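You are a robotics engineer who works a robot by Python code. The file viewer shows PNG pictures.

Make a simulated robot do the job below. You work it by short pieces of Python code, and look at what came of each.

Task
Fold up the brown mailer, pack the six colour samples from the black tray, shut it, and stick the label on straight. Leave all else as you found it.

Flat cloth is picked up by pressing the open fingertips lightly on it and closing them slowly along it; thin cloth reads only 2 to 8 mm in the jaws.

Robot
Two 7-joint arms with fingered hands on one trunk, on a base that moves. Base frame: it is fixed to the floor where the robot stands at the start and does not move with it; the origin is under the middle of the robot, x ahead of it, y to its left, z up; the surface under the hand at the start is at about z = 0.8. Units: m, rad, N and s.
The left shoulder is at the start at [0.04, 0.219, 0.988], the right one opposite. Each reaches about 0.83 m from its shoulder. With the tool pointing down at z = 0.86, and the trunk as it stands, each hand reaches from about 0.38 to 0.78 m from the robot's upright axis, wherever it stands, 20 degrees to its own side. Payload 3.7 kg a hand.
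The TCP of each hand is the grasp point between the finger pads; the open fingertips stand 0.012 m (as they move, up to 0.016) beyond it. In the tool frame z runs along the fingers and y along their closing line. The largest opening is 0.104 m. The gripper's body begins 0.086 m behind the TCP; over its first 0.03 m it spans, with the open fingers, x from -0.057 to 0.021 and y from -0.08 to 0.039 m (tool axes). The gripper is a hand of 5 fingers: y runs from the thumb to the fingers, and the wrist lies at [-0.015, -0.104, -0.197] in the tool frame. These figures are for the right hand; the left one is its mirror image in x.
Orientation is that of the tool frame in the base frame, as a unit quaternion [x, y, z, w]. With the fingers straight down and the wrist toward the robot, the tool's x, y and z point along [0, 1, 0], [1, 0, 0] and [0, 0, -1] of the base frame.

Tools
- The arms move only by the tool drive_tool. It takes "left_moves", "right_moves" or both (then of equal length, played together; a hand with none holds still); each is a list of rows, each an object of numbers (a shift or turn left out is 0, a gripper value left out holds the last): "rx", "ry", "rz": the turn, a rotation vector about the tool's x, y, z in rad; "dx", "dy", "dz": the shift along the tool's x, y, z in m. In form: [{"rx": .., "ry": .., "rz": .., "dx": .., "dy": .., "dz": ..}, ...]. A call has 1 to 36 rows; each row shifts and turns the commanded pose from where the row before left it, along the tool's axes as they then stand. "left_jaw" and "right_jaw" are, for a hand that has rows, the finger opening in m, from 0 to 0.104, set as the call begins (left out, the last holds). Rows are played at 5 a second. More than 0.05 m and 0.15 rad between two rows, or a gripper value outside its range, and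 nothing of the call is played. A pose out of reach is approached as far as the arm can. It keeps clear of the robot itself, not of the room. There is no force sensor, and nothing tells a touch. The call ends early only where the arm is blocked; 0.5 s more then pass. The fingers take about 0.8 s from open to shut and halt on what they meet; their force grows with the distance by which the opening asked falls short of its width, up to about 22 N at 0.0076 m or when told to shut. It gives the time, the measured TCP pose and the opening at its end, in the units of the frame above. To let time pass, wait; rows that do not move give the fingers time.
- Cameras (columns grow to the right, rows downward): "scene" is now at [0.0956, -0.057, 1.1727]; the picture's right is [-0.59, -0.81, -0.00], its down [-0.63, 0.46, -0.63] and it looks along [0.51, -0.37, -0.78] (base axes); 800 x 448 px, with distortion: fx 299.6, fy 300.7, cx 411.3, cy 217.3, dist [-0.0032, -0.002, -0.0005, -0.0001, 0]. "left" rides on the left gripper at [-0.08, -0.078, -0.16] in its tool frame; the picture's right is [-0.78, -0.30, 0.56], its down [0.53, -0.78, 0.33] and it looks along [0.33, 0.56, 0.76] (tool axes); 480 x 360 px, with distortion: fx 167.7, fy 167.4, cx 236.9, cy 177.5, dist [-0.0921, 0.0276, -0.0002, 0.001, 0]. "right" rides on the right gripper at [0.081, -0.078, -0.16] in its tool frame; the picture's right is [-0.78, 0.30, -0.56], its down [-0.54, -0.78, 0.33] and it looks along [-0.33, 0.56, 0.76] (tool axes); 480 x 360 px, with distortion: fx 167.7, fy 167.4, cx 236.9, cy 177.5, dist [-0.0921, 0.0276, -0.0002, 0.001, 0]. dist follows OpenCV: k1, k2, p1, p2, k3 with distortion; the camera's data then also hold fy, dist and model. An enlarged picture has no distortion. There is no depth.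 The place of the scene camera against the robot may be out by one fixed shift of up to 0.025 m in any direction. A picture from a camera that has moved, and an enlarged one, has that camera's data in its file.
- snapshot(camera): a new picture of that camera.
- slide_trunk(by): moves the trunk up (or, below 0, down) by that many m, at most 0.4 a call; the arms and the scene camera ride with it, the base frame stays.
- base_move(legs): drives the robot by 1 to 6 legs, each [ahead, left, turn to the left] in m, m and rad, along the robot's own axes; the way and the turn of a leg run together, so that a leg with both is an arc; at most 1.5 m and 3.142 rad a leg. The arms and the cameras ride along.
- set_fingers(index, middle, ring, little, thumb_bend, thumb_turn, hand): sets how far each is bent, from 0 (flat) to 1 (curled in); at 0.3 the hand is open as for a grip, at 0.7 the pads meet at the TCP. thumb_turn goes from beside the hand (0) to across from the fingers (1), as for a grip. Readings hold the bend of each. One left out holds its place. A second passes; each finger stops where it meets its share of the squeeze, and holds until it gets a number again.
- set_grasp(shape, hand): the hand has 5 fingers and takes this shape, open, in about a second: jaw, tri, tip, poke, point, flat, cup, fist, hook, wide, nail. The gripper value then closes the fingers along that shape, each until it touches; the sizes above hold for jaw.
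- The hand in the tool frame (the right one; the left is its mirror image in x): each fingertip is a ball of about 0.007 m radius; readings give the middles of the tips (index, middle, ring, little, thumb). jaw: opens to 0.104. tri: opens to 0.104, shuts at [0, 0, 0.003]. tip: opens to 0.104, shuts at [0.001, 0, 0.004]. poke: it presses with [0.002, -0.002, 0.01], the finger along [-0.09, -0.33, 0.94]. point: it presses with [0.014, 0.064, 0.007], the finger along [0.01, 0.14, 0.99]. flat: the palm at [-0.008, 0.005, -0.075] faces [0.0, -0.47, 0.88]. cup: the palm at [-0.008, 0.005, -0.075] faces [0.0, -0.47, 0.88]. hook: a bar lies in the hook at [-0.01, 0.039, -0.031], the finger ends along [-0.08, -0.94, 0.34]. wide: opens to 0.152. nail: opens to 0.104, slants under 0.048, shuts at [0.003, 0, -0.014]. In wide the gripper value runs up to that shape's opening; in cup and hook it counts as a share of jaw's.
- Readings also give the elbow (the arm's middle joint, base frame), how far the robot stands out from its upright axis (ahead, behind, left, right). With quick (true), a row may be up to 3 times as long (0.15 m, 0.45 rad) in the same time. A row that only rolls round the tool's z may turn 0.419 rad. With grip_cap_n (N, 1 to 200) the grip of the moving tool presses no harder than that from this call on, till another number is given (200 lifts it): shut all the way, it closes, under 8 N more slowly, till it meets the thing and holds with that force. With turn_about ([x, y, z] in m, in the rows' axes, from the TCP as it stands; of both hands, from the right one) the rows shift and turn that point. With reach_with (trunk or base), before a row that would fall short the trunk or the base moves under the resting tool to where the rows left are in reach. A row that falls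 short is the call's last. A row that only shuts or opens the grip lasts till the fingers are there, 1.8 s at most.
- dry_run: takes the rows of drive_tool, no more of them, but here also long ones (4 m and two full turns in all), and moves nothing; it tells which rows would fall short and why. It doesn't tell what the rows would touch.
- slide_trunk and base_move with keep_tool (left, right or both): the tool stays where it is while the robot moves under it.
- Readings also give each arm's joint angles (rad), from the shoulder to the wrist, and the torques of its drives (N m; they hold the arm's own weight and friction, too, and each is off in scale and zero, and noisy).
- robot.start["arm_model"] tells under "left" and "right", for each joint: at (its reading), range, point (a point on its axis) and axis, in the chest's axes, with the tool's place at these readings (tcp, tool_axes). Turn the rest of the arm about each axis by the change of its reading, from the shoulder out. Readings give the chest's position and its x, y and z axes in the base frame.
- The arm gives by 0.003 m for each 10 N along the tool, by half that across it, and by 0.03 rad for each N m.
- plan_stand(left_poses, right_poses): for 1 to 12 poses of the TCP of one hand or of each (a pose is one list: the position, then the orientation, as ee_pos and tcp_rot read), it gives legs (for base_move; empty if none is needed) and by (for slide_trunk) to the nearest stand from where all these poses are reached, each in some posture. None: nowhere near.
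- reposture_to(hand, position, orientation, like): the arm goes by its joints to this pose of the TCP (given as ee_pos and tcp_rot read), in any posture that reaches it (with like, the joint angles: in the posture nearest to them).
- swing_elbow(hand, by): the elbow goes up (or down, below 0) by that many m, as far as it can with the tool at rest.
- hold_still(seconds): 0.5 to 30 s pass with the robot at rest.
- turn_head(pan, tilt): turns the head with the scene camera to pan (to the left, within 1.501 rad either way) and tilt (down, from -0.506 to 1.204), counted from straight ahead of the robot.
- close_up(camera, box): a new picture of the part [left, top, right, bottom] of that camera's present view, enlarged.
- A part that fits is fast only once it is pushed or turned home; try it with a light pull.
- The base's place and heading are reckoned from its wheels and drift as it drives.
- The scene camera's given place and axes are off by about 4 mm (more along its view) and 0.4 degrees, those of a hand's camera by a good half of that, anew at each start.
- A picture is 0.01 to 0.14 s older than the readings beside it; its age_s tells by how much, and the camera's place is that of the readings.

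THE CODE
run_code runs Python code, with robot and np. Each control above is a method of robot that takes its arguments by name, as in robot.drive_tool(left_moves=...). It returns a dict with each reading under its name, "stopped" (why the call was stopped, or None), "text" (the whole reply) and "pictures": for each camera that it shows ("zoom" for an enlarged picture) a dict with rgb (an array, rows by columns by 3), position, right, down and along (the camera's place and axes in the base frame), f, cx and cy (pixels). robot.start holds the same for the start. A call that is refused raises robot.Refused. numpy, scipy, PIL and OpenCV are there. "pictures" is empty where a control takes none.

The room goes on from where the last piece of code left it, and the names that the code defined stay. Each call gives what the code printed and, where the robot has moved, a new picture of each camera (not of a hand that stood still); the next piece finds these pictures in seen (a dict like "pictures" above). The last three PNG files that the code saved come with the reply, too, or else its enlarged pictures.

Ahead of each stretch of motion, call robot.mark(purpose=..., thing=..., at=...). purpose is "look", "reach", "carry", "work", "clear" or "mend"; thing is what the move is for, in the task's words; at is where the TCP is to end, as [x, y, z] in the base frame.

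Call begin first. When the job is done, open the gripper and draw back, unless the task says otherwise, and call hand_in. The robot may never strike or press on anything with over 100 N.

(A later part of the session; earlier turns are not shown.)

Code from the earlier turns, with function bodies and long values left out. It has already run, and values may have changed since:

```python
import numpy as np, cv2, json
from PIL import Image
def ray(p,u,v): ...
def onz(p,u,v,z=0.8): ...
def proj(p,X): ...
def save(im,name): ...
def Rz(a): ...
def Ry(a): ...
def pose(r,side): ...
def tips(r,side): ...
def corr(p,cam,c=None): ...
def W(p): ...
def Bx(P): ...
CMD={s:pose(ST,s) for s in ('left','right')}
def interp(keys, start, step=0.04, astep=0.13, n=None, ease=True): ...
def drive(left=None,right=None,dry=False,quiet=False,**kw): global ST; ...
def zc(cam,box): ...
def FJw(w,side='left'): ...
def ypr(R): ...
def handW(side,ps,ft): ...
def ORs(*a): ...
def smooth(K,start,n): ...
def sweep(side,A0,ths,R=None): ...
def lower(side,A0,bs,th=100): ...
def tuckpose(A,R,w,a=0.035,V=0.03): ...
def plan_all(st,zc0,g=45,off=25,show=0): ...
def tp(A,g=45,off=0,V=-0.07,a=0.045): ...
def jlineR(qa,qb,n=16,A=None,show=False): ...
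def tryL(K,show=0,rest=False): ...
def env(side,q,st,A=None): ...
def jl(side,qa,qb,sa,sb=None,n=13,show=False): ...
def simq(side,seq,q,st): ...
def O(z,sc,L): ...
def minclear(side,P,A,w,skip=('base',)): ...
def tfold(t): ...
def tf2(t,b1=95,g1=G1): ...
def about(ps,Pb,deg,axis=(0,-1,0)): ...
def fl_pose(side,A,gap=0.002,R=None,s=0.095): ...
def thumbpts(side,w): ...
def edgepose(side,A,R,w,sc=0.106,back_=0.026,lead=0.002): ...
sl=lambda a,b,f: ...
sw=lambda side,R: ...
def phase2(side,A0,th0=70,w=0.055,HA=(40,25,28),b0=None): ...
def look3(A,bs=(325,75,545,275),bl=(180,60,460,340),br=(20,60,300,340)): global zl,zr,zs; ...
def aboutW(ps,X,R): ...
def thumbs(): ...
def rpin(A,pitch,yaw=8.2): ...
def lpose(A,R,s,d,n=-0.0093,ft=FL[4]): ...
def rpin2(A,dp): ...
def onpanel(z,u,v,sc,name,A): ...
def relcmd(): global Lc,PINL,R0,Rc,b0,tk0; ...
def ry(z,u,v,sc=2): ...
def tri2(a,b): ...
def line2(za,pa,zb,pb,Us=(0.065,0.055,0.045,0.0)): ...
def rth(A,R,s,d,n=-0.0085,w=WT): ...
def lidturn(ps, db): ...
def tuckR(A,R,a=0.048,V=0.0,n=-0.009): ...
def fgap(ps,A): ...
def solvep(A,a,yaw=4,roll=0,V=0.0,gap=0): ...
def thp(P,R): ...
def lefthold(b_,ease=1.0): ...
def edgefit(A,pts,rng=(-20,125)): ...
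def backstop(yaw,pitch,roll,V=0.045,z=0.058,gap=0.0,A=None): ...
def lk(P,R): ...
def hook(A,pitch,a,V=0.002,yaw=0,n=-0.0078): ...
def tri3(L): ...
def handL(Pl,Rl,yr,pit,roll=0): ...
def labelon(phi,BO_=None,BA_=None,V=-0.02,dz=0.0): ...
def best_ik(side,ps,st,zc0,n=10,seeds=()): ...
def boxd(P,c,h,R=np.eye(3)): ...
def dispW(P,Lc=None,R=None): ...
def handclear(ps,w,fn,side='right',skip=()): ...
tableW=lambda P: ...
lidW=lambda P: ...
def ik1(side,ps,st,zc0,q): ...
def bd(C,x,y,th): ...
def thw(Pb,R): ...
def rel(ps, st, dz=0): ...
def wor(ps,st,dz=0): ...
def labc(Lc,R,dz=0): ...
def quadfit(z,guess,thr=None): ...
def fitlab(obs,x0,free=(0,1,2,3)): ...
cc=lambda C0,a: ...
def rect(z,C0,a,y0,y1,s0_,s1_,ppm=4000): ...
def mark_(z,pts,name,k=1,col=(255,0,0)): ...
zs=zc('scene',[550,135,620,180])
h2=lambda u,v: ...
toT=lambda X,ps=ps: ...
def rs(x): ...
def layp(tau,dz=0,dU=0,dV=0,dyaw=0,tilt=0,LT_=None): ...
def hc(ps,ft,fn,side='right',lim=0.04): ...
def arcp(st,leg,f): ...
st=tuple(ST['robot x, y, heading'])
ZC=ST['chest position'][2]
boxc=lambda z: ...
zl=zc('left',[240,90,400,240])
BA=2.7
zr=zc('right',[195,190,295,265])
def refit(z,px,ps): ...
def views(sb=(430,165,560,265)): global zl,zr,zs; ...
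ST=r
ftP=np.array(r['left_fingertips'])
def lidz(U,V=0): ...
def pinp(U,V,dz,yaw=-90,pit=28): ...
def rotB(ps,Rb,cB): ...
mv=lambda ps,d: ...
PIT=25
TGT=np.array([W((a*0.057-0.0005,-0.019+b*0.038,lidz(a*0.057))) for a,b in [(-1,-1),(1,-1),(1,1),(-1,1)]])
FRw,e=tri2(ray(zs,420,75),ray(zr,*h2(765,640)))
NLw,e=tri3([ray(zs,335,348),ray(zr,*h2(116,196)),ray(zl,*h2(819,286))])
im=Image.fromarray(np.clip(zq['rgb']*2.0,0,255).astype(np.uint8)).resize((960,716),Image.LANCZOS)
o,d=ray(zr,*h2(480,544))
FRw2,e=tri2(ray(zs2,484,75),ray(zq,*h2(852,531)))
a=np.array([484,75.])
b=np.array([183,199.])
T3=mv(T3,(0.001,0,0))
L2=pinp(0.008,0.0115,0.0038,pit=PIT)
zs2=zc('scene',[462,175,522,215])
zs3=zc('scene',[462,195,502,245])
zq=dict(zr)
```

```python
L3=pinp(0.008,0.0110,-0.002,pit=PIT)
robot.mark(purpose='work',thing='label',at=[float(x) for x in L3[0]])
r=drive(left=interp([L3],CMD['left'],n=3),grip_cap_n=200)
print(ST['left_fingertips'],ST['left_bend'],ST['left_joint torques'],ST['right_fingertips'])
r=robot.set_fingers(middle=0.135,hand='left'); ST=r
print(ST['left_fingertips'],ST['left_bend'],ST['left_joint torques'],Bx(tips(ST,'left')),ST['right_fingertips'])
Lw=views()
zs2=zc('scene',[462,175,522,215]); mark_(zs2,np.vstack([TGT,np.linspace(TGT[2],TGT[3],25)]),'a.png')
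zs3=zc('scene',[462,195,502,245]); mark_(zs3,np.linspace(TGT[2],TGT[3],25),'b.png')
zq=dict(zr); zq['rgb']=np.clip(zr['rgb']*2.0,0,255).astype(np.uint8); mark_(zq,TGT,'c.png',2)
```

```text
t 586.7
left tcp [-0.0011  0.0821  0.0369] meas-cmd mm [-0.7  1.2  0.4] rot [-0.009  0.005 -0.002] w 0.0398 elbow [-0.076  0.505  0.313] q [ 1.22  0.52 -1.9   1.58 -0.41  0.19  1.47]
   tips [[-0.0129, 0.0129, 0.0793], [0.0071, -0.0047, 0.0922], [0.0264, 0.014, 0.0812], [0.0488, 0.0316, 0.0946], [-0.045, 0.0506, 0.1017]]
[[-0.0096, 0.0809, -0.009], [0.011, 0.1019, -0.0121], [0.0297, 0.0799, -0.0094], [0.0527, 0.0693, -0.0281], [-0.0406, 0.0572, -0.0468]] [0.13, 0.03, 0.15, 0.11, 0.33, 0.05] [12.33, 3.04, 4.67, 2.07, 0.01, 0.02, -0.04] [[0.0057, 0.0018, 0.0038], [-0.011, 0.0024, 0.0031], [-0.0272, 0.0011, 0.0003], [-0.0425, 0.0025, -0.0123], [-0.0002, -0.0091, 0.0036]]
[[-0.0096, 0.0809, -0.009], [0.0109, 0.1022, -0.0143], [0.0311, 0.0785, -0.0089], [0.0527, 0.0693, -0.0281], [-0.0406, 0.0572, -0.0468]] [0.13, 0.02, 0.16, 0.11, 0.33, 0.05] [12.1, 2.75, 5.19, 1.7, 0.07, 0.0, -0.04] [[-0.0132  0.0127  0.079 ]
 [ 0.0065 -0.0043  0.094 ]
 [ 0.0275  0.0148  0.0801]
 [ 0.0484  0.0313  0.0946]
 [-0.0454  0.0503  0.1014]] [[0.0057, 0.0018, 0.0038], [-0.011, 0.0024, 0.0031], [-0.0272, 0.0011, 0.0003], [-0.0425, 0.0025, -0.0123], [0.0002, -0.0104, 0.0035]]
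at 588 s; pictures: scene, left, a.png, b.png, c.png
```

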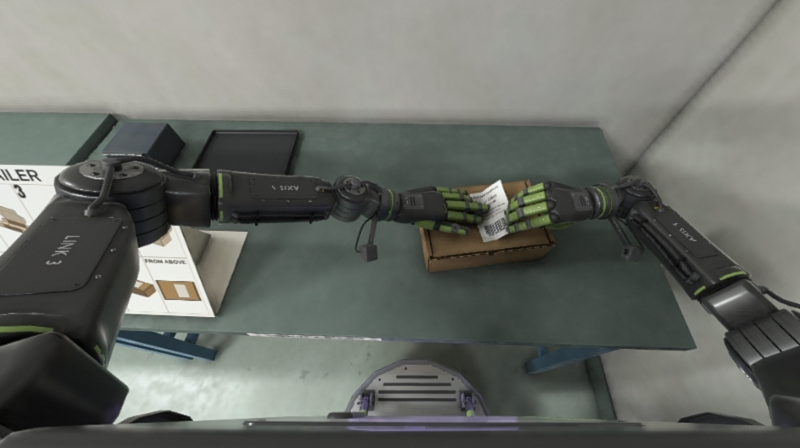

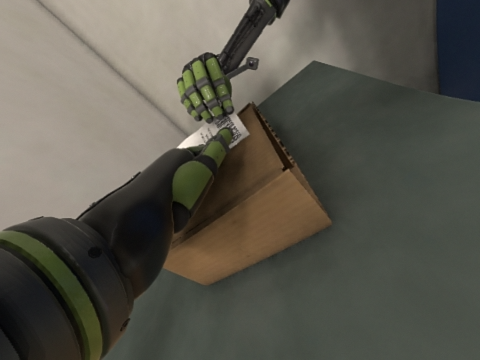

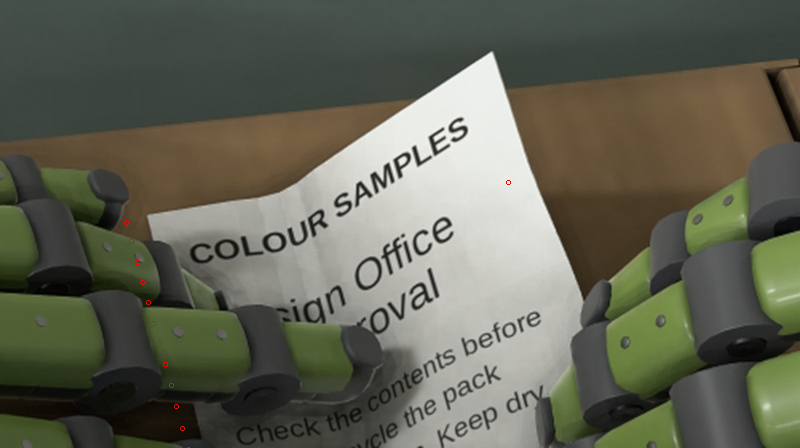

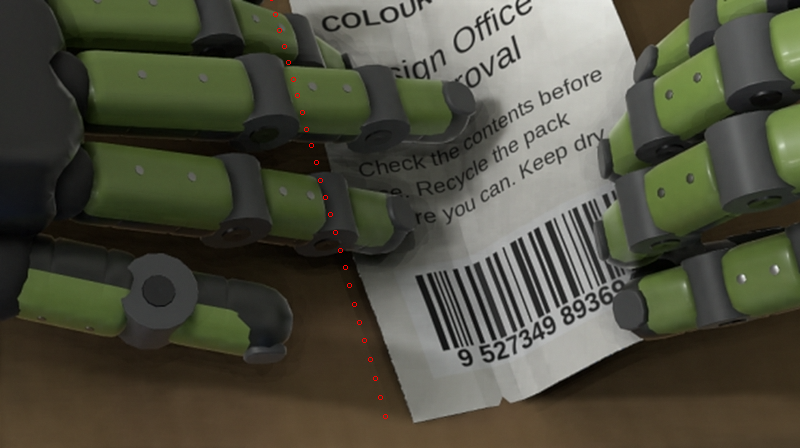

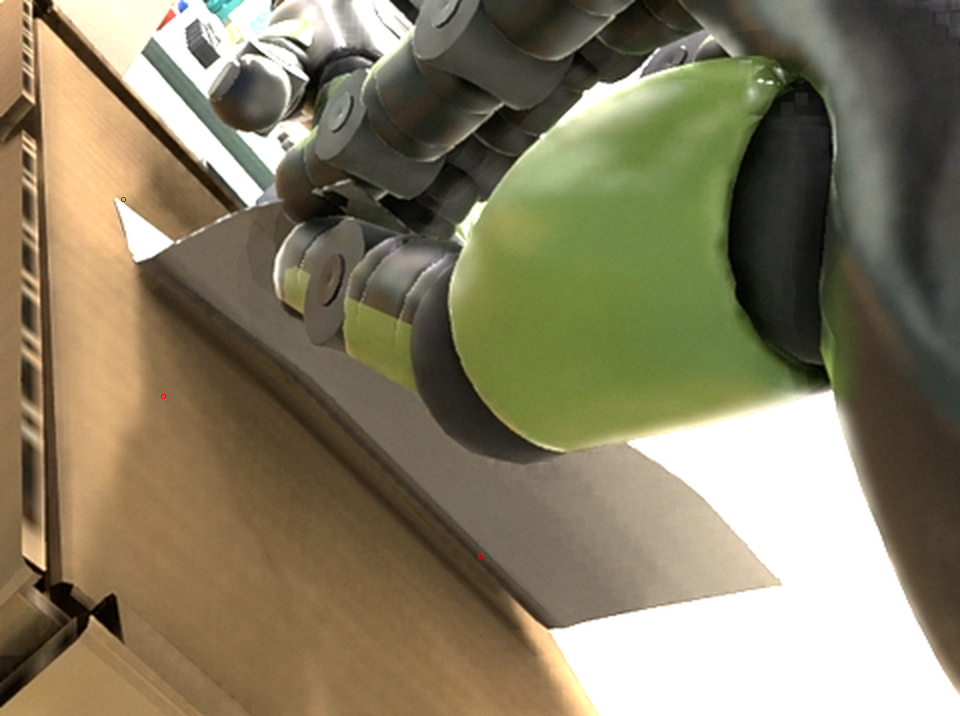

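```python
cR=CMD['right']; T4=mv(cR,(-0.004,-0.06,0.012))
for f in (0,0.3,0.6,1): print(hc((cR[0]+(T4[0]-cR[0])*f,cR[1]),FJw(0.016,'right'),lidW,lim=0.02))
robot.mark(purpose='clear',thing='label',at=[float(x) for x in T4[0]])
r=drive(right=[cR]+interp([T4],cR,n=5),right_jaw=0.016)
print(ST['left_fingertips'],ST['left_bend'],ST['left_joint torques'],ST['right_fingertips'])
Lw=views()
mark_(zs,TGT,'a.png')
zr=zc('right',[160,170,300,275]); zq=dict(zr); zq['rgb']=np.clip(zr['rgb']*1.6,0,255).astype(np.uint8); mark_(zq,TGT,'b.png',2); mark_(zl,TGT,'c.png',2)
```

```text
{'th': 8, 'tip4': 8}
{'th': 11, 'tip4': 11}
{'th': 15, 'tip4': 15}
{'th': 20, 'tip4': 20}
t 590.5
right tcp [-0.0543 -0.0966  0.12  ] meas-cmd mm [ 0.2 -0.3  0. ] rot [-0.002 -0.005 -0.001] w 0.0198 elbow [-0.324 -0.275  0.233] q [ 0.48  0.84 -0.57  1.17 -0.62  1.68  1.09]
   tips [[-0.0628, -0.0848, 0.1281], [-0.0466, -0.0844, 0.133], [-0.032, -0.0865, 0.1384], [-0.0196, -0.0947, 0.1522], [-0.0494, -0.1055, 0.1032]]
[[-0.0096, 0.0856, -0.0131], [0.0104, 0.088, -0.0043], [0.0295, 0.0799, -0.0097], [0.0527, 0.0693, -0.0281], [-0.0406, 0.0572, -0.0468]] [0.09, 0.13, 0.15, 0.11, 0.33, 0.05] [12.28, 2.17, 5.13, 2.4, 0.07, 0.06, -0.03] [[0.0057, 0.0152, 0.0036], [-0.0112, 0.0155, 0.0034], [-0.0266, 0.015, 0.0007], [-0.0421, 0.018, -0.0121], [0.0001, -0.0194, 0.0032]]
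at 590 s; pictures: scene, right, a.png, b.png, c.png
```

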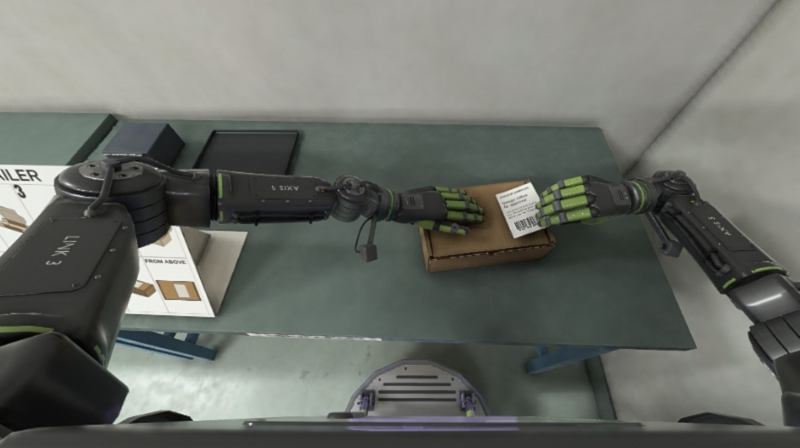

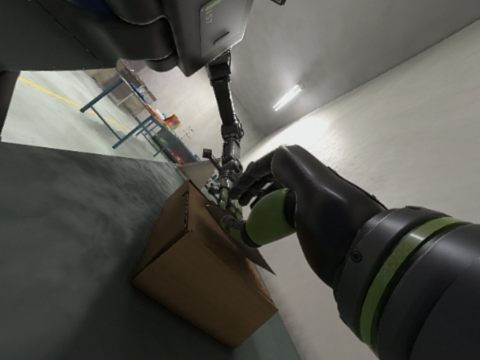

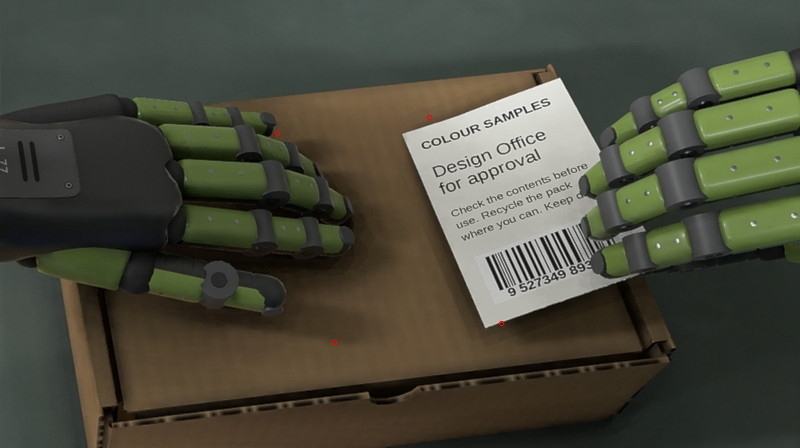

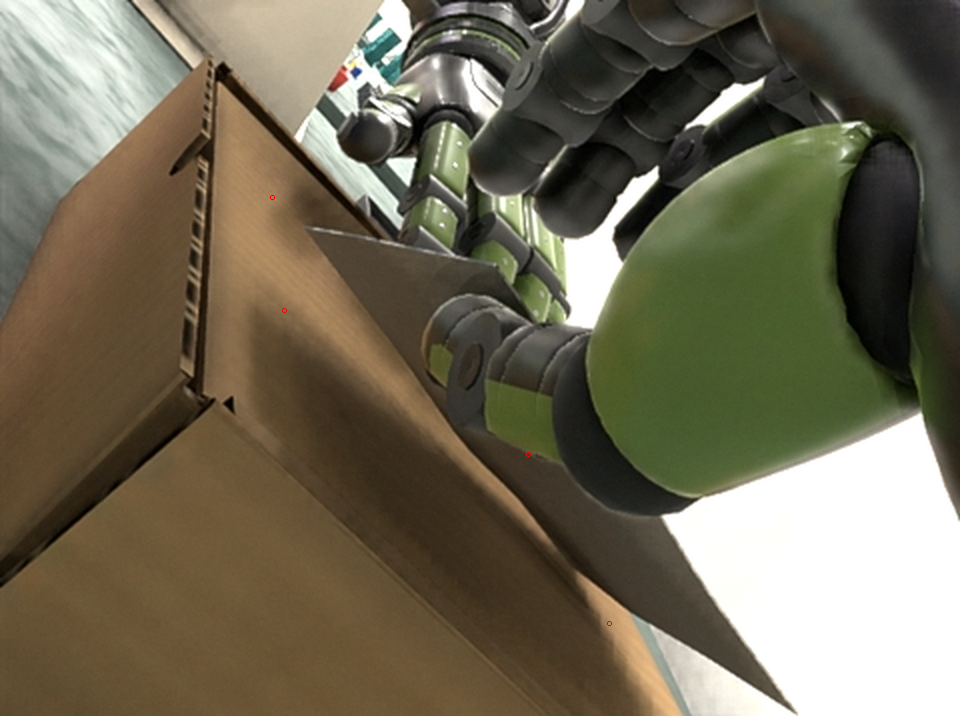

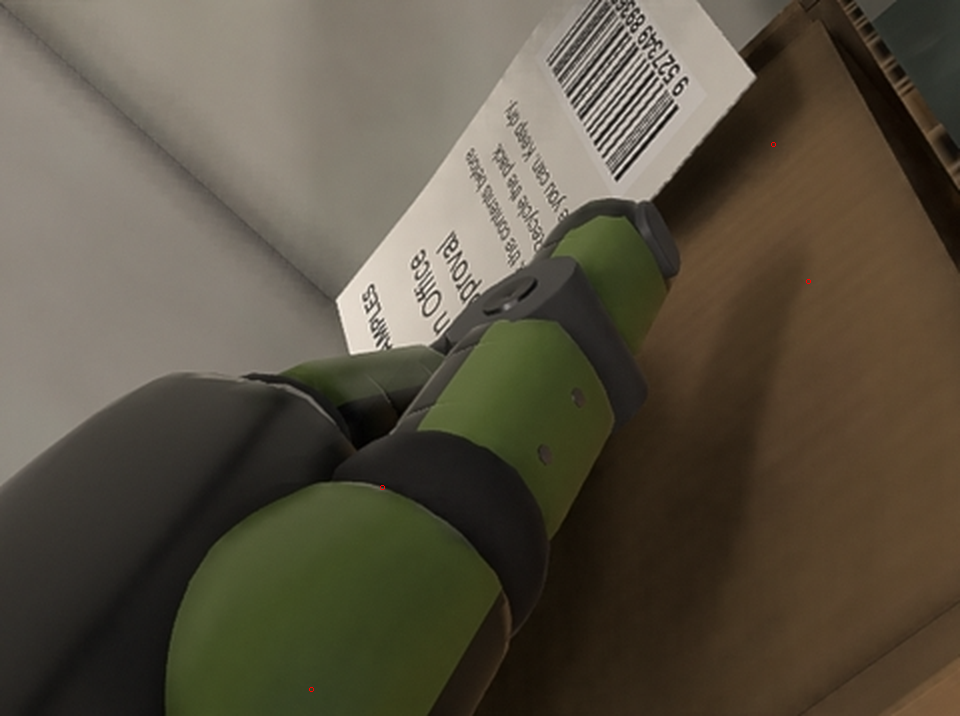

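```python
zs2=zc('scene',[490,172,570,244]); save(zs2['rgb'],'a.png')
for k,a,b,c in [('NL',(485,328),(306,228),(756,74)),('FR',(560,78),(798,714),(336,300))]:
    X,e=tri3([ray(zs,*a),ray(zr,*h2(*b)),ray(zl,*h2(*c))]); print(k,Bx(X),e)
zr2=zc('right',[190,190,290,290]); im=Image.fromarray(np.clip(zr2['rgb']*2.0,0,255).astype(np.uint8)).resize((960,716),Image.LANCZOS); im.save('b.png')
print([Bx(onz(zs,402,134,z_)).round(4) for z_ in (0.876,0.88,0.885)], proj(zr2,[onz(zs,402,134,z_) for z_ in (0.876,0.88,0.885)])*2)
print(Bx(tips(ST,'left')))
```

```text
NL [-0.0647 -0.0439  0.0874] [np.float64(1.0), np.float64(1.2), np.float64(1.5)]
FR [ 0.0533 -0.1122  0.1035] [np.float64(0.9), np.float64(0.9), np.float64(1.6)]
[array([ 0.0487, -0.0409,  0.076 ]), array([ 0.0459, -0.0391,  0.08  ]), array([ 0.0424, -0.0369,  0.085 ])] [[501.1104 448.7264]
 [504.6954 425.9151]
 [509.1349 397.6663]]
[[-0.0127  0.0108  0.0843]
 [ 0.0077  0.0049  0.0785]
 [ 0.0267  0.0146  0.081 ]
 [ 0.0492  0.0321  0.0943]
 [-0.0447  0.0509  0.1009]]
at 590 s; pictures: a.png, b.png
```

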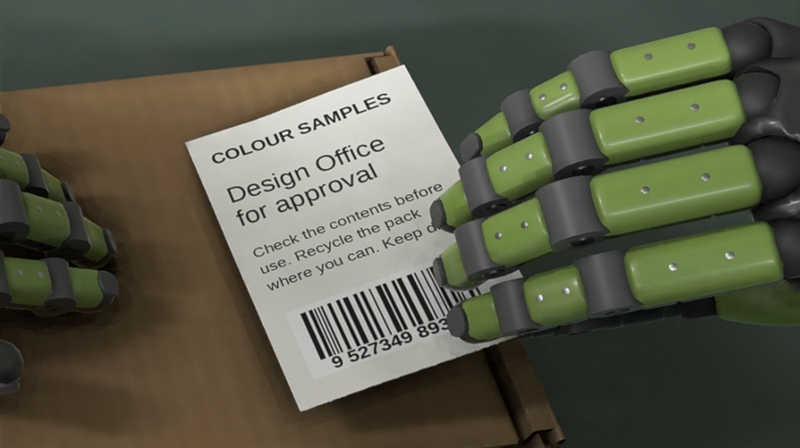

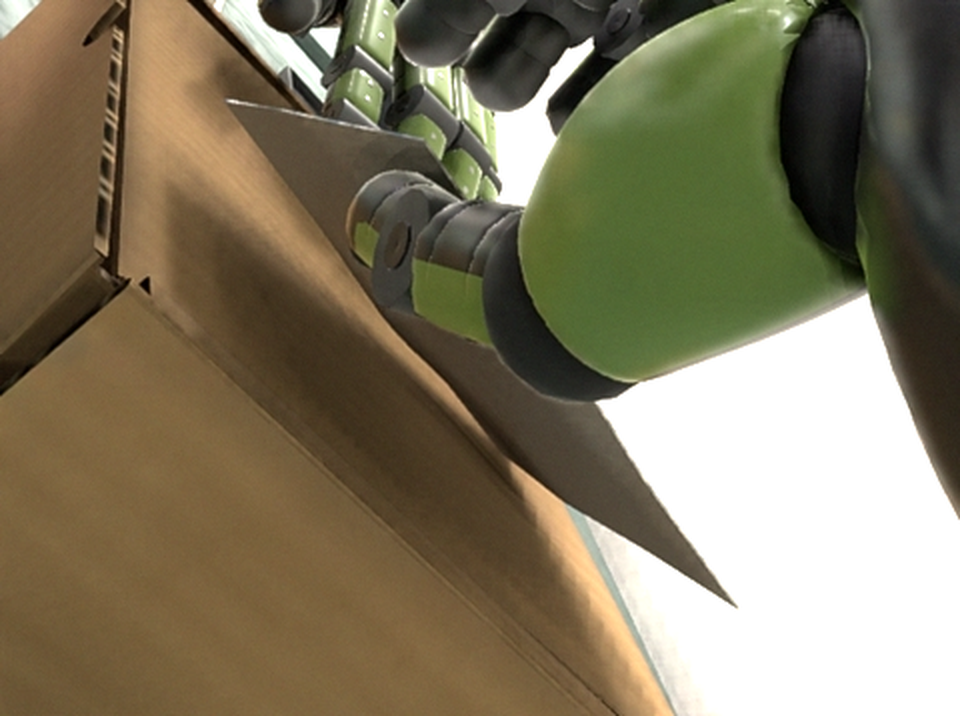

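```python
cR=CMD['right']; pm=pose(ST,'right'); ftR=np.array(ST['right_fingertips'])
LB={'NL':np.array([-0.0647,-0.0439,0.0874]),'FL':np.array([0.0487,-0.0409,0.076]),'FR':np.array([0.0533,-0.1122,0.1035])}
LT={k:(W(v)-cR[0])@cR[1] for k,v in LB.items()}
lw=lambda p:{k:Bx(p[0]+p[1]@v).round(4).tolist() for k,v in LT.items()}
M=rotB(cR,Rz(-1.2)@Ry(-5.5),LB['NL']); M=mv(M,np.array([-0.0575,0.0215,0.0745])-LB['NL'])
print(lw(M),Bx(M[0]),ypr(M[1]),hc(M,ftR,lidW,lim=0.03),hc(M,ftR,lambda C:C[:,2]-0.8),ik1('right',M,st,ZC,np.array(ST['right_joint angles'])), Bx(M[0]+ftR@M[1].T))
M1=(mv(cR,(0.001,0.012,0.004))[0],sl(cR[1],M[1],0.6)); M2=mv(M,(0,-0.006,0.011)); M3=mv(M,(0,0,0.004))
PR=smooth([M1,M2,M3],cR,8)
ftP0=ftP.copy()
LU=pinp(-0.006,0.008,0.028,pit=PIT)
PL=interp([mv(CMD['left'],(0,0.002,0.02)),LU],CMD['left'],n=5); 
for i,p in enumerate(PR):
    q=PL[min(i,4)]; Ca,ra,_=handW('left',q,ftP); Cb,rb,_=handW('right',p,ftR)
    print(lw(p),hc(p,ftR,lidW,lim=0.02),'gap',round((np.linalg.norm(Ca[:,None]-Cb[None],axis=2)-ra[:,None]-rb[None]).min(),3))
```

```text
{'NL': [-0.0575, 0.0215, 0.0745], 'FL': [0.0565, 0.0221, 0.074], 'FR': [0.057, -0.0492, 0.1018]} [-0.0516 -0.0311  0.1079] [ 90.3  53.2 -20.9] {'tip0': 30, 'th': 6, 'tip4': 5} {} (np.float64(0.5181276284274863), np.float64(0.666874903914705), np.float64(0.16828122946978574), array([ 0.393 ,  0.7895, -0.5749,  1.3426, -0.6697,  1.489 ,  1.0209])) [[-0.0605 -0.0191  0.1152]
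 [-0.0449 -0.019   0.1216]
 [-0.0309 -0.0214  0.1282]
 [-0.02   -0.0298  0.1432]
 [-0.0454 -0.0401  0.0916]]
{'NL': [-0.0637, -0.0411, 0.0883], 'FL': [0.0499, -0.0385, 0.0788], 'FR': [0.0538, -0.1098, 0.1063]} {'th': 19, 'tip4': 18} gap 0.084
{'NL': [-0.0618, -0.0346, 0.0902], 'FL': [0.0521, -0.0328, 0.0843], 'FR': [0.0546, -0.1042, 0.112]} {} gap 0.077
{'NL': [-0.0601, -0.0255, 0.092], 'FL': [0.0538, -0.0243, 0.0888], 'FR': [0.0553, -0.0957, 0.1166]} {} gap 0.066
{'NL': [-0.0589, -0.0141, 0.0931], 'FL': [0.0551, -0.0132, 0.0915], 'FR': [0.056, -0.0846, 0.1193]} {} gap 0.05
{'NL': [-0.0581, -0.0019, 0.0925], 'FL': [0.0559, -0.0012, 0.0918], 'FR': [0.0565, -0.0726, 0.1196]} {} gap 0.036
{'NL': [-0.0576, 0.0093, 0.0894], 'FL': [0.0564, 0.01, 0.0889], 'FR': [0.0568, -0.0614, 0.1167]} {'tip4': 20} gap 0.027
{'NL': [-0.0575, 0.0181, 0.0829], 'FL': [0.0565, 0.0187, 0.0824], 'FR': [0.057, -0.0526, 0.1102]} {'th': 14, 'tip4': 13} gap 0.019
{'NL': [-0.0575, 0.0215, 0.0785], 'FL': [0.0565, 0.0221, 0.078], 'FR': [0.057, -0.0492, 0.1058]} {'th': 10, 'tip4': 9} gap 0.016
at 590 s; pictures: none, as the robot has not moved
```

```python
M2=mv(M,(0,-0.008,0.009)); PR=smooth([M1,M2,M3],cR,8)
LU=pinp(-0.006,0.013,0.028,pit=PIT); PL=interp([mv(CMD['left'],(0,0.002,0.02)),LU],CMD['left'],n=5)
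robot.mark(purpose='mend',thing='label',at=[float(x) for x in M3[0]])
r=drive(left=PL,right=PR)
print(ST['left_fingertips'],ST['left_bend'],ST['left_joint torques'],ST['right_fingertips'])
def pics(sb=(455,172,535,250)):
    global zs,zr,zl
    zs=zc('scene',sb); zr=zc('right',[170,180,290,270]); zr['rgb']=np.clip(zr['rgb']*1.8,0,255).astype(np.uint8)
    l0=corr(robot.snapshot(camera='left')['pictures']['left'],'left'); c=proj(l0,[W((-0.01,-0.01,0.08))])[0]; zl=zc('left',[c[0]-48,c[1]-36,c[0]+48,c[1]+36])
    E=np.vstack([TGT,np.linspace(TGT[2],TGT[3],13)])
    mark_(zs,E,'a.png'); mark_(zr,TGT,'b.png',2); mark_(zl,E,'c.png',2)
pics()
```

```text
t 592.6
left tcp [-0.0147  0.0839  0.0641] meas-cmd mm [-0.3  1.1 -2.2] rot [-0.001  0.002  0.001] w 0.0395 elbow [-0.066  0.515  0.344] q [ 1.33  0.54 -1.97  1.7  -0.39  0.12  1.52]
   tips [[-0.0251, 0.0135, 0.1081], [-0.0058, 0.0064, 0.1063], [0.0126, 0.0157, 0.1082], [0.0351, 0.0331, 0.1216], [-0.0587, 0.0518, 0.1285]]
right tcp [-0.0514 -0.0323  0.1119] meas-cmd mm [ 0.1 -1.2 -0. ] rot [-0.001  0.002 -0.001] w 0.0178 elbow [-0.337 -0.262  0.209] q [ 0.38  0.78 -0.55  1.36 -0.68  1.48  1.05]
   tips [[-0.0604, -0.0203, 0.1192], [-0.0447, -0.0202, 0.1256], [-0.0307, -0.0226, 0.1322], [-0.0198, -0.0311, 0.1471], [-0.0455, -0.0408, 0.0948]]
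[[-0.0082, 0.0826, -0.0105], [0.011, 0.0879, -0.005], [0.0295, 0.0799, -0.0097], [0.0527, 0.0693, -0.0281], [-0.0406, 0.0572, -0.0468]] [0.12, 0.13, 0.15, 0.11, 0.33, 0.05] [13.56, 1.49, 6.67, 2.75, 0.2, 0.05, 0.08] [[0.0057, 0.0152, 0.0036], [-0.0112, 0.0155, 0.0034], [-0.0266, 0.015, 0.0007], [-0.0421, 0.018, -0.0121], [0.0006, -0.0196, 0.004]]
at 593 s; pictures: scene, right, left, a.png, b.png, c.png
```

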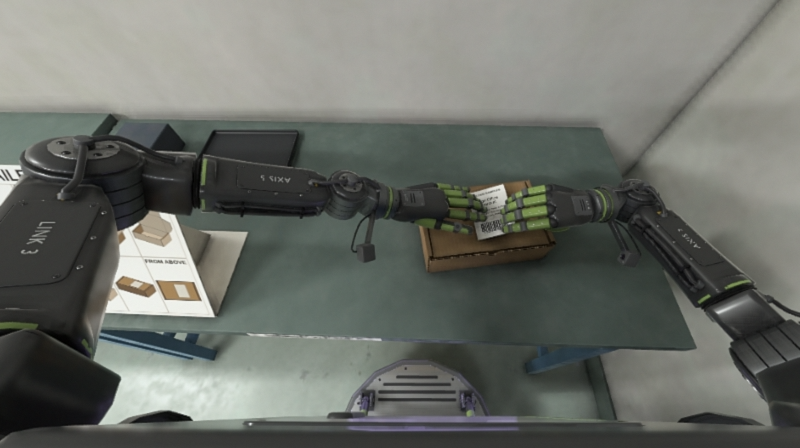

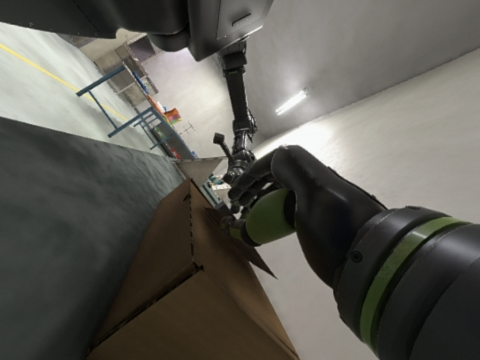

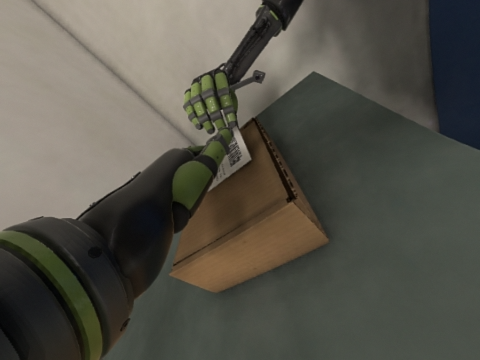

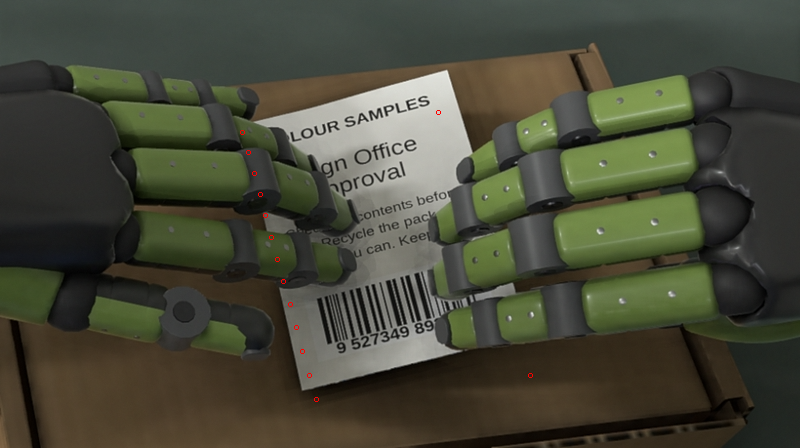

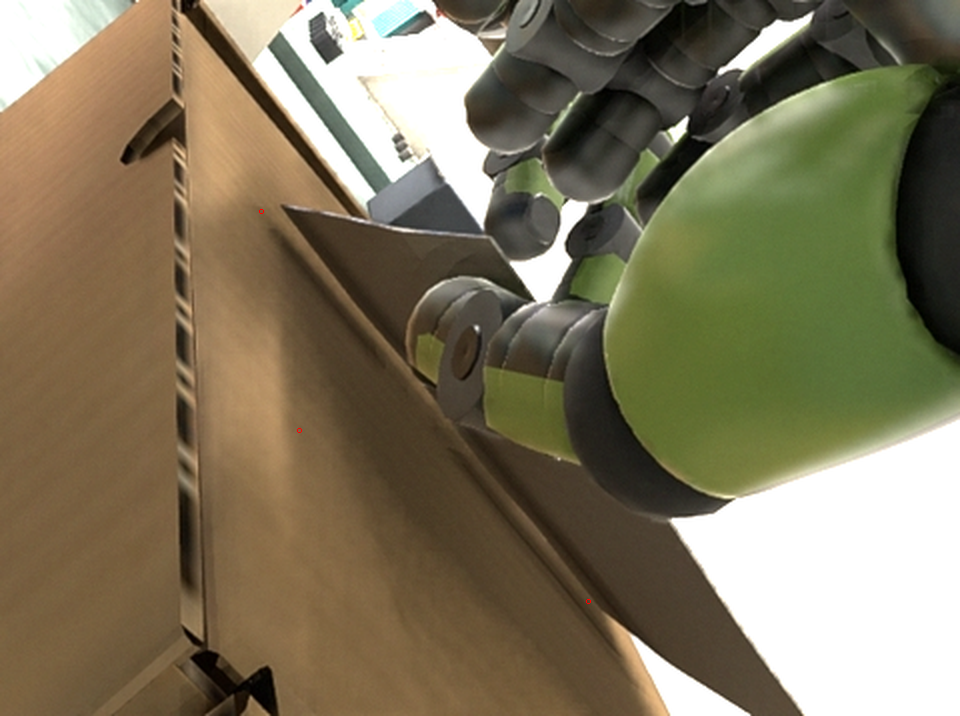

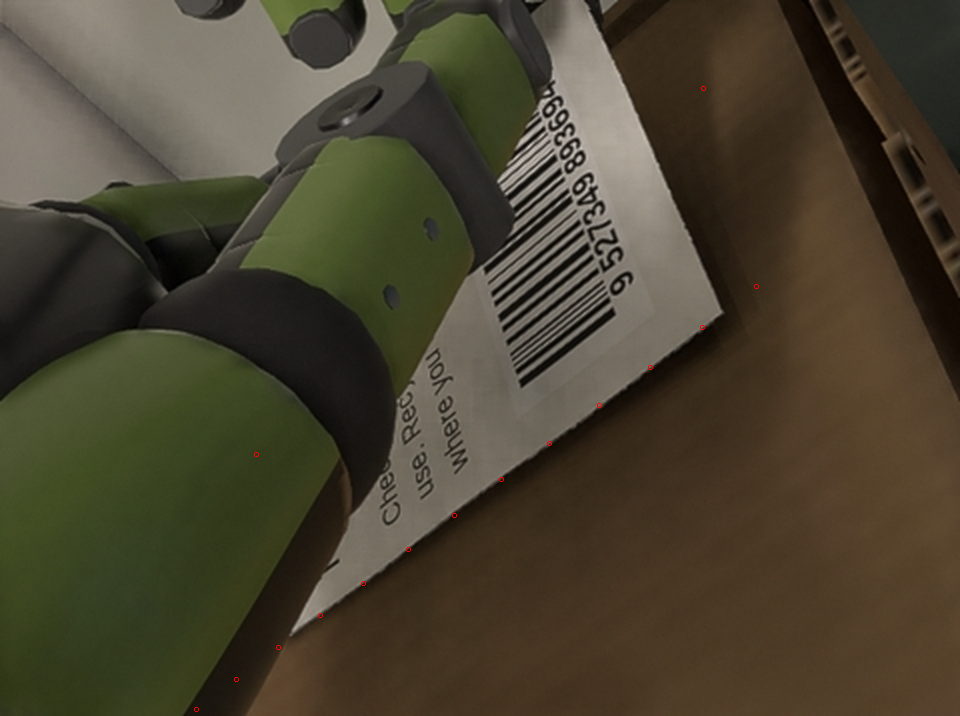

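```python
NLw,e=tri3([ray(zs,301,390),ray(zr,*h2(281,206)),ray(zl,*h2(723,313))]); print('NL',Bx(NLw),e)
zq=zc('right',[232,235,292,280]); im=Image.fromarray(np.clip(zq['rgb']*2.0,0,255).astype(np.uint8)).resize((960,716),Image.LANCZOS); im.save('a.png')
zs2=zc('scene',[462,175,522,215]); mark_(zs2,np.vstack([TGT,np.linspace(TGT[2],TGT[3],25)]),'b.png')
# left edge as the cut of two viewing planes
def plane(z,a,b):
    o,d1=ray(z,*a); _,d2=ray(z,*b); n=np.cross(d1,d2); return o,n/np.linalg.norm(n)
o1,n1=plane(zs,(301,390),(263,208)); o2,n2=plane(zl,h2(723,313),h2(290,636)); d=np.cross(n1,n2); d=Rz(-BA)@d; d/=d[0]; print('dir',d,np.degrees(d[1]))
```

```text
NL [-0.0538  0.0243  0.0765] [np.float64(0.6), np.float64(0.4), np.float64(0.9)]
dir [ 1.     -0.0603 -0.006 ] -3.4539944334956667
at 593 s; pictures: a.png, b.png
```

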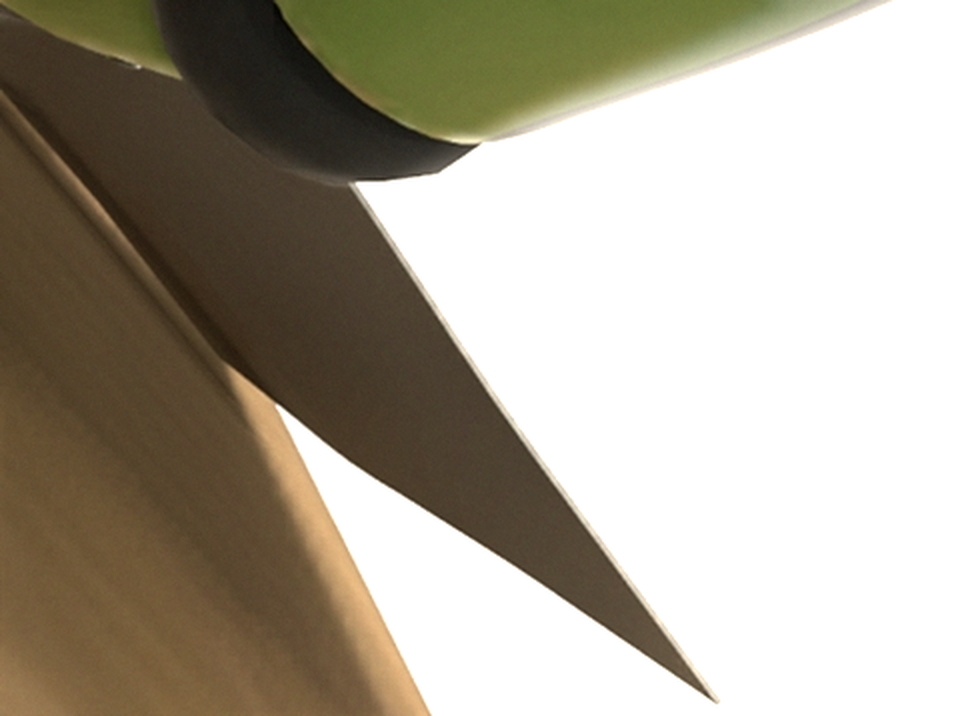

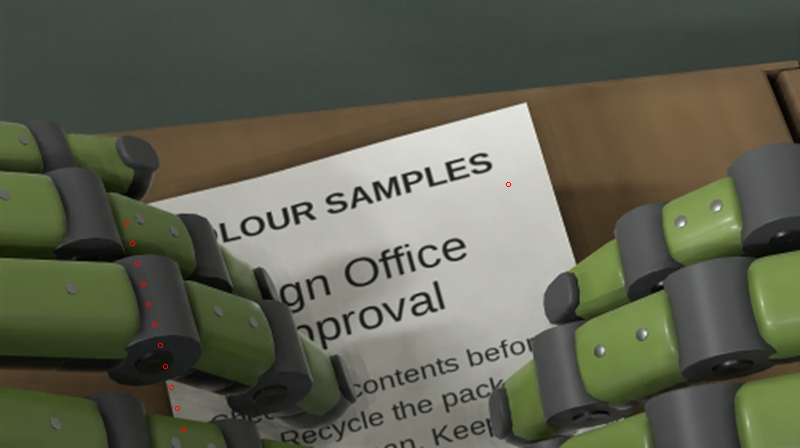

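```python
FRw,e=tri2(ray(zs2,527,103),ray(zq,*h2(718,702))); print('FR',Bx(FRw),e)
o,d=ray(zq,*h2(224,358))
for t in np.arange(0.29,0.312,0.003): X=o+d*t; print(round(t,3),Bx(X),round(np.linalg.norm(X-FRw),4),round(np.linalg.norm(X-NLw),4),proj(zs2,X)[0].round(0))
for zz in (0.876,0.877): print(Bx(onz(zs2,166,382,zz)),Bx(onz(zs2,170,418,zz)),Bx(onz(zs2,148,203,zz)))
```

```text
FR [ 0.0557 -0.0533  0.1029] 0.0001008713433660269
0.29 [0.0519 0.0091 0.0789] 0.067 0.1069 [185. 229.]
0.293 [0.0539 0.0114 0.0785] 0.0692 0.1085 [171. 223.]
0.296 [0.0559 0.0136 0.0782] 0.0714 0.1102 [157. 217.]
0.299 [0.0578 0.0159 0.0778] 0.0736 0.112 [143. 211.]
0.302 [0.0598 0.0181 0.0774] 0.0759 0.1138 [129. 206.]
0.305 [0.0617 0.0203 0.0771] 0.0783 0.1156 [115. 200.]
0.308 [0.0637 0.0226 0.0767] 0.0807 0.1175 [101. 194.]
0.311 [0.0657 0.0248 0.0764] 0.0831 0.1195 [ 87. 188.]
[0.0194 0.02   0.076 ] [0.0114 0.0211 0.076 ] [0.0609 0.0138 0.076 ]
[0.0188 0.0203 0.077 ] [0.0108 0.0215 0.077 ] [0.0602 0.0142 0.077 ]
at 593 s; pictures: none, as the robot has not moved
```

```python
ftP=np.array(ST['left_fingertips']); ftR=np.array(ST['right_fingertips'])
cR=CMD['right']; M4=rotB(cR,Rz(3.0),(0.003,0.021,0.077)); M4=mv(M4,(-0.0035,0.0003,-0.0035)); print(hc(M4,ftR,lidW,lim=0.02))
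L2=pinp(-0.006,0.006,0.0055,pit=PIT); print(Bx(L2[0]+ftP@L2[1].T),hc(L2,ftP,lidW,'left',0.02))
Ca,ra,_=handW('left',L2,ftP); Cb,rb,_=handW('right',M4,ftR); print('gap',round((np.linalg.norm(Ca[:,None]-Cb[None],axis=2)-ra[:,None]-rb[None]).min(),3))
robot.mark(purpose='mend',thing='label',at=[float(x) for x in L2[0]])
r=drive(left=interp([L2],CMD['left'],n=5),right=interp([M4],cR,n=2))
print(ST['left_fingertips'],ST['left_bend'],ST['left_joint torques'])
pics()
```

```text
{'th': 6, 'tip4': 5}
[[-0.0249  0.0049  0.0871]
 [-0.0055 -0.0022  0.0856]
 [ 0.0129  0.0071  0.0877]
 [ 0.0352  0.0244  0.1015]
 [-0.0587  0.0433  0.107 ]] {'f0': 5, 'tip0': 2, 'f1': 6, 'tip1': 0, 'f2': 8, 'tip2': 2, 'tip3': 16, 'th': 11}
gap 0.035
t 594.0
left tcp [-0.0131  0.0756  0.041 ] meas-cmd mm [ 0.6  0.3 -2.3] rot [0.001 0.    0.001] w 0.0395 elbow [-0.071  0.505  0.323] q [ 1.25  0.51 -1.94  1.64 -0.4   0.12  1.48]
   tips [[-0.0242, 0.0052, 0.0847], [-0.0052, -0.0022, 0.083], [0.0135, 0.0073, 0.0854], [0.0358, 0.0247, 0.0991], [-0.0581, 0.0435, 0.1047]]
right tcp [-0.051  -0.0351  0.1084] meas-cmd mm [ 1.3 -1.6 -0. ] rot [ 0.002  0.005 -0.004] w 0.0202 elbow [-0.328 -0.257  0.212] q [ 0.43  0.76 -0.57  1.3  -0.7   1.56  1.04]
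   tips [[-0.0605, -0.0236, 0.1158], [-0.0448, -0.0228, 0.1221], [-0.0307, -0.0245, 0.1286], [-0.0193, -0.0324, 0.1435], [-0.0448, -0.0441, 0.0912]]
[[-0.0082, 0.0826, -0.0105], [0.0107, 0.088, -0.0047], [0.0295, 0.0799, -0.0097], [0.0527, 0.0693, -0.0281], [-0.0406, 0.0572, -0.0468]] [0.12, 0.13, 0.15, 0.11, 0.33, 0.05] [13.9, 1.57, 6.43, 2.71, 0.24, -0.06, 0.1]
at 594 s; pictures: scene, right, left, a.png, b.png, c.png
```

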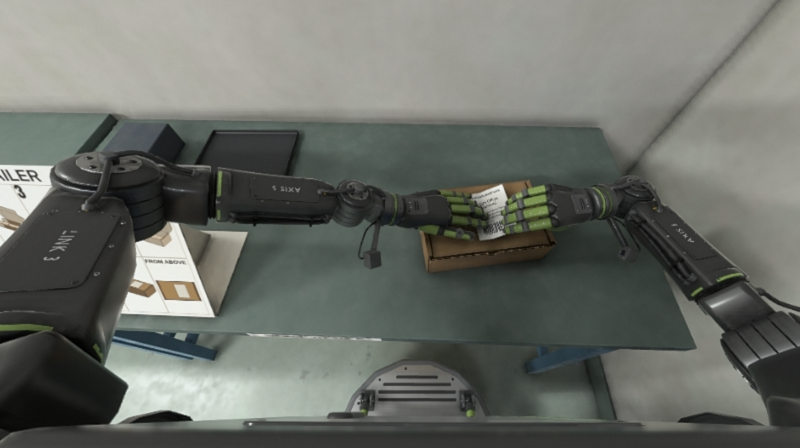

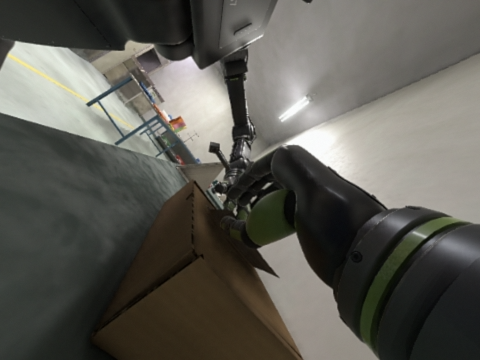

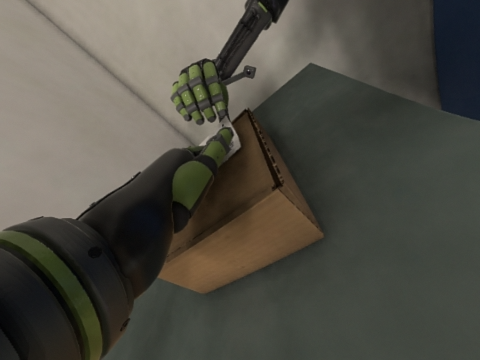

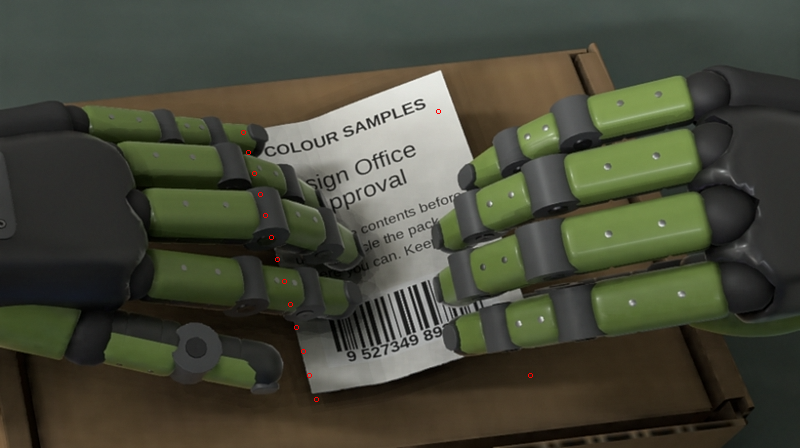

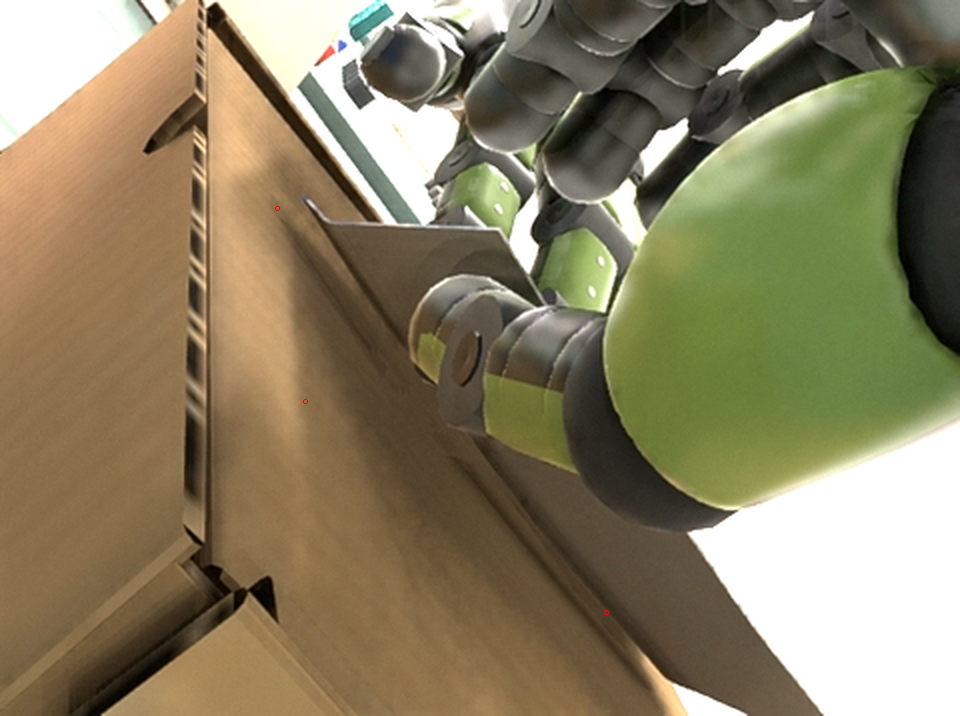

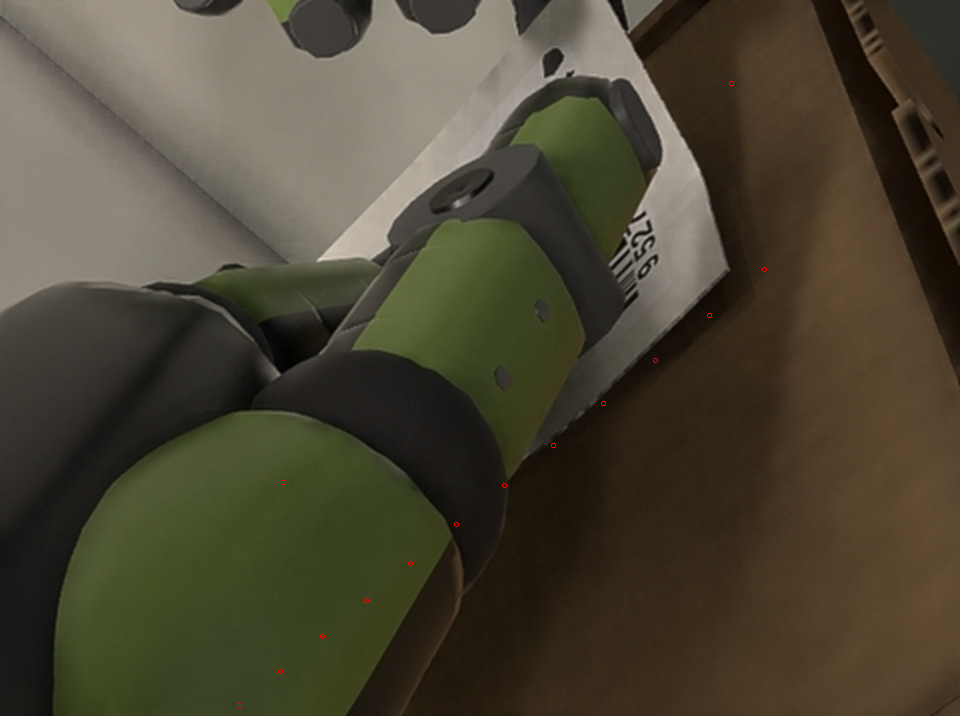

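```python
NLw,e=tri3([ray(zs,312,393),ray(zr,*h2(303,199)),ray(zl,*h2(729,270))]); print('NL',Bx(NLw),e)
zq=zc('right',[232,235,292,280]); im=Image.fromarray(np.clip(zq['rgb']*2.0,0,255).astype(np.uint8)).resize((960,716),Image.LANCZOS); im.save('a.png')
zs2=zc('scene',[462,175,522,215]); mark_(zs2,np.vstack([TGT,np.linspace(TGT[2],TGT[3],25)]),'b.png')
zs3=zc('scene',[462,205,512,245]); mark_(zs3,np.vstack([TGT,np.linspace(TGT[2],TGT[3],25)]),'c.png')
```

```text
NL [-0.0556  0.0212  0.078 ] [np.float64(1.1), np.float64(0.5), np.float64(0.8)]
at 594 s; pictures: a.png, b.png, c.png
```

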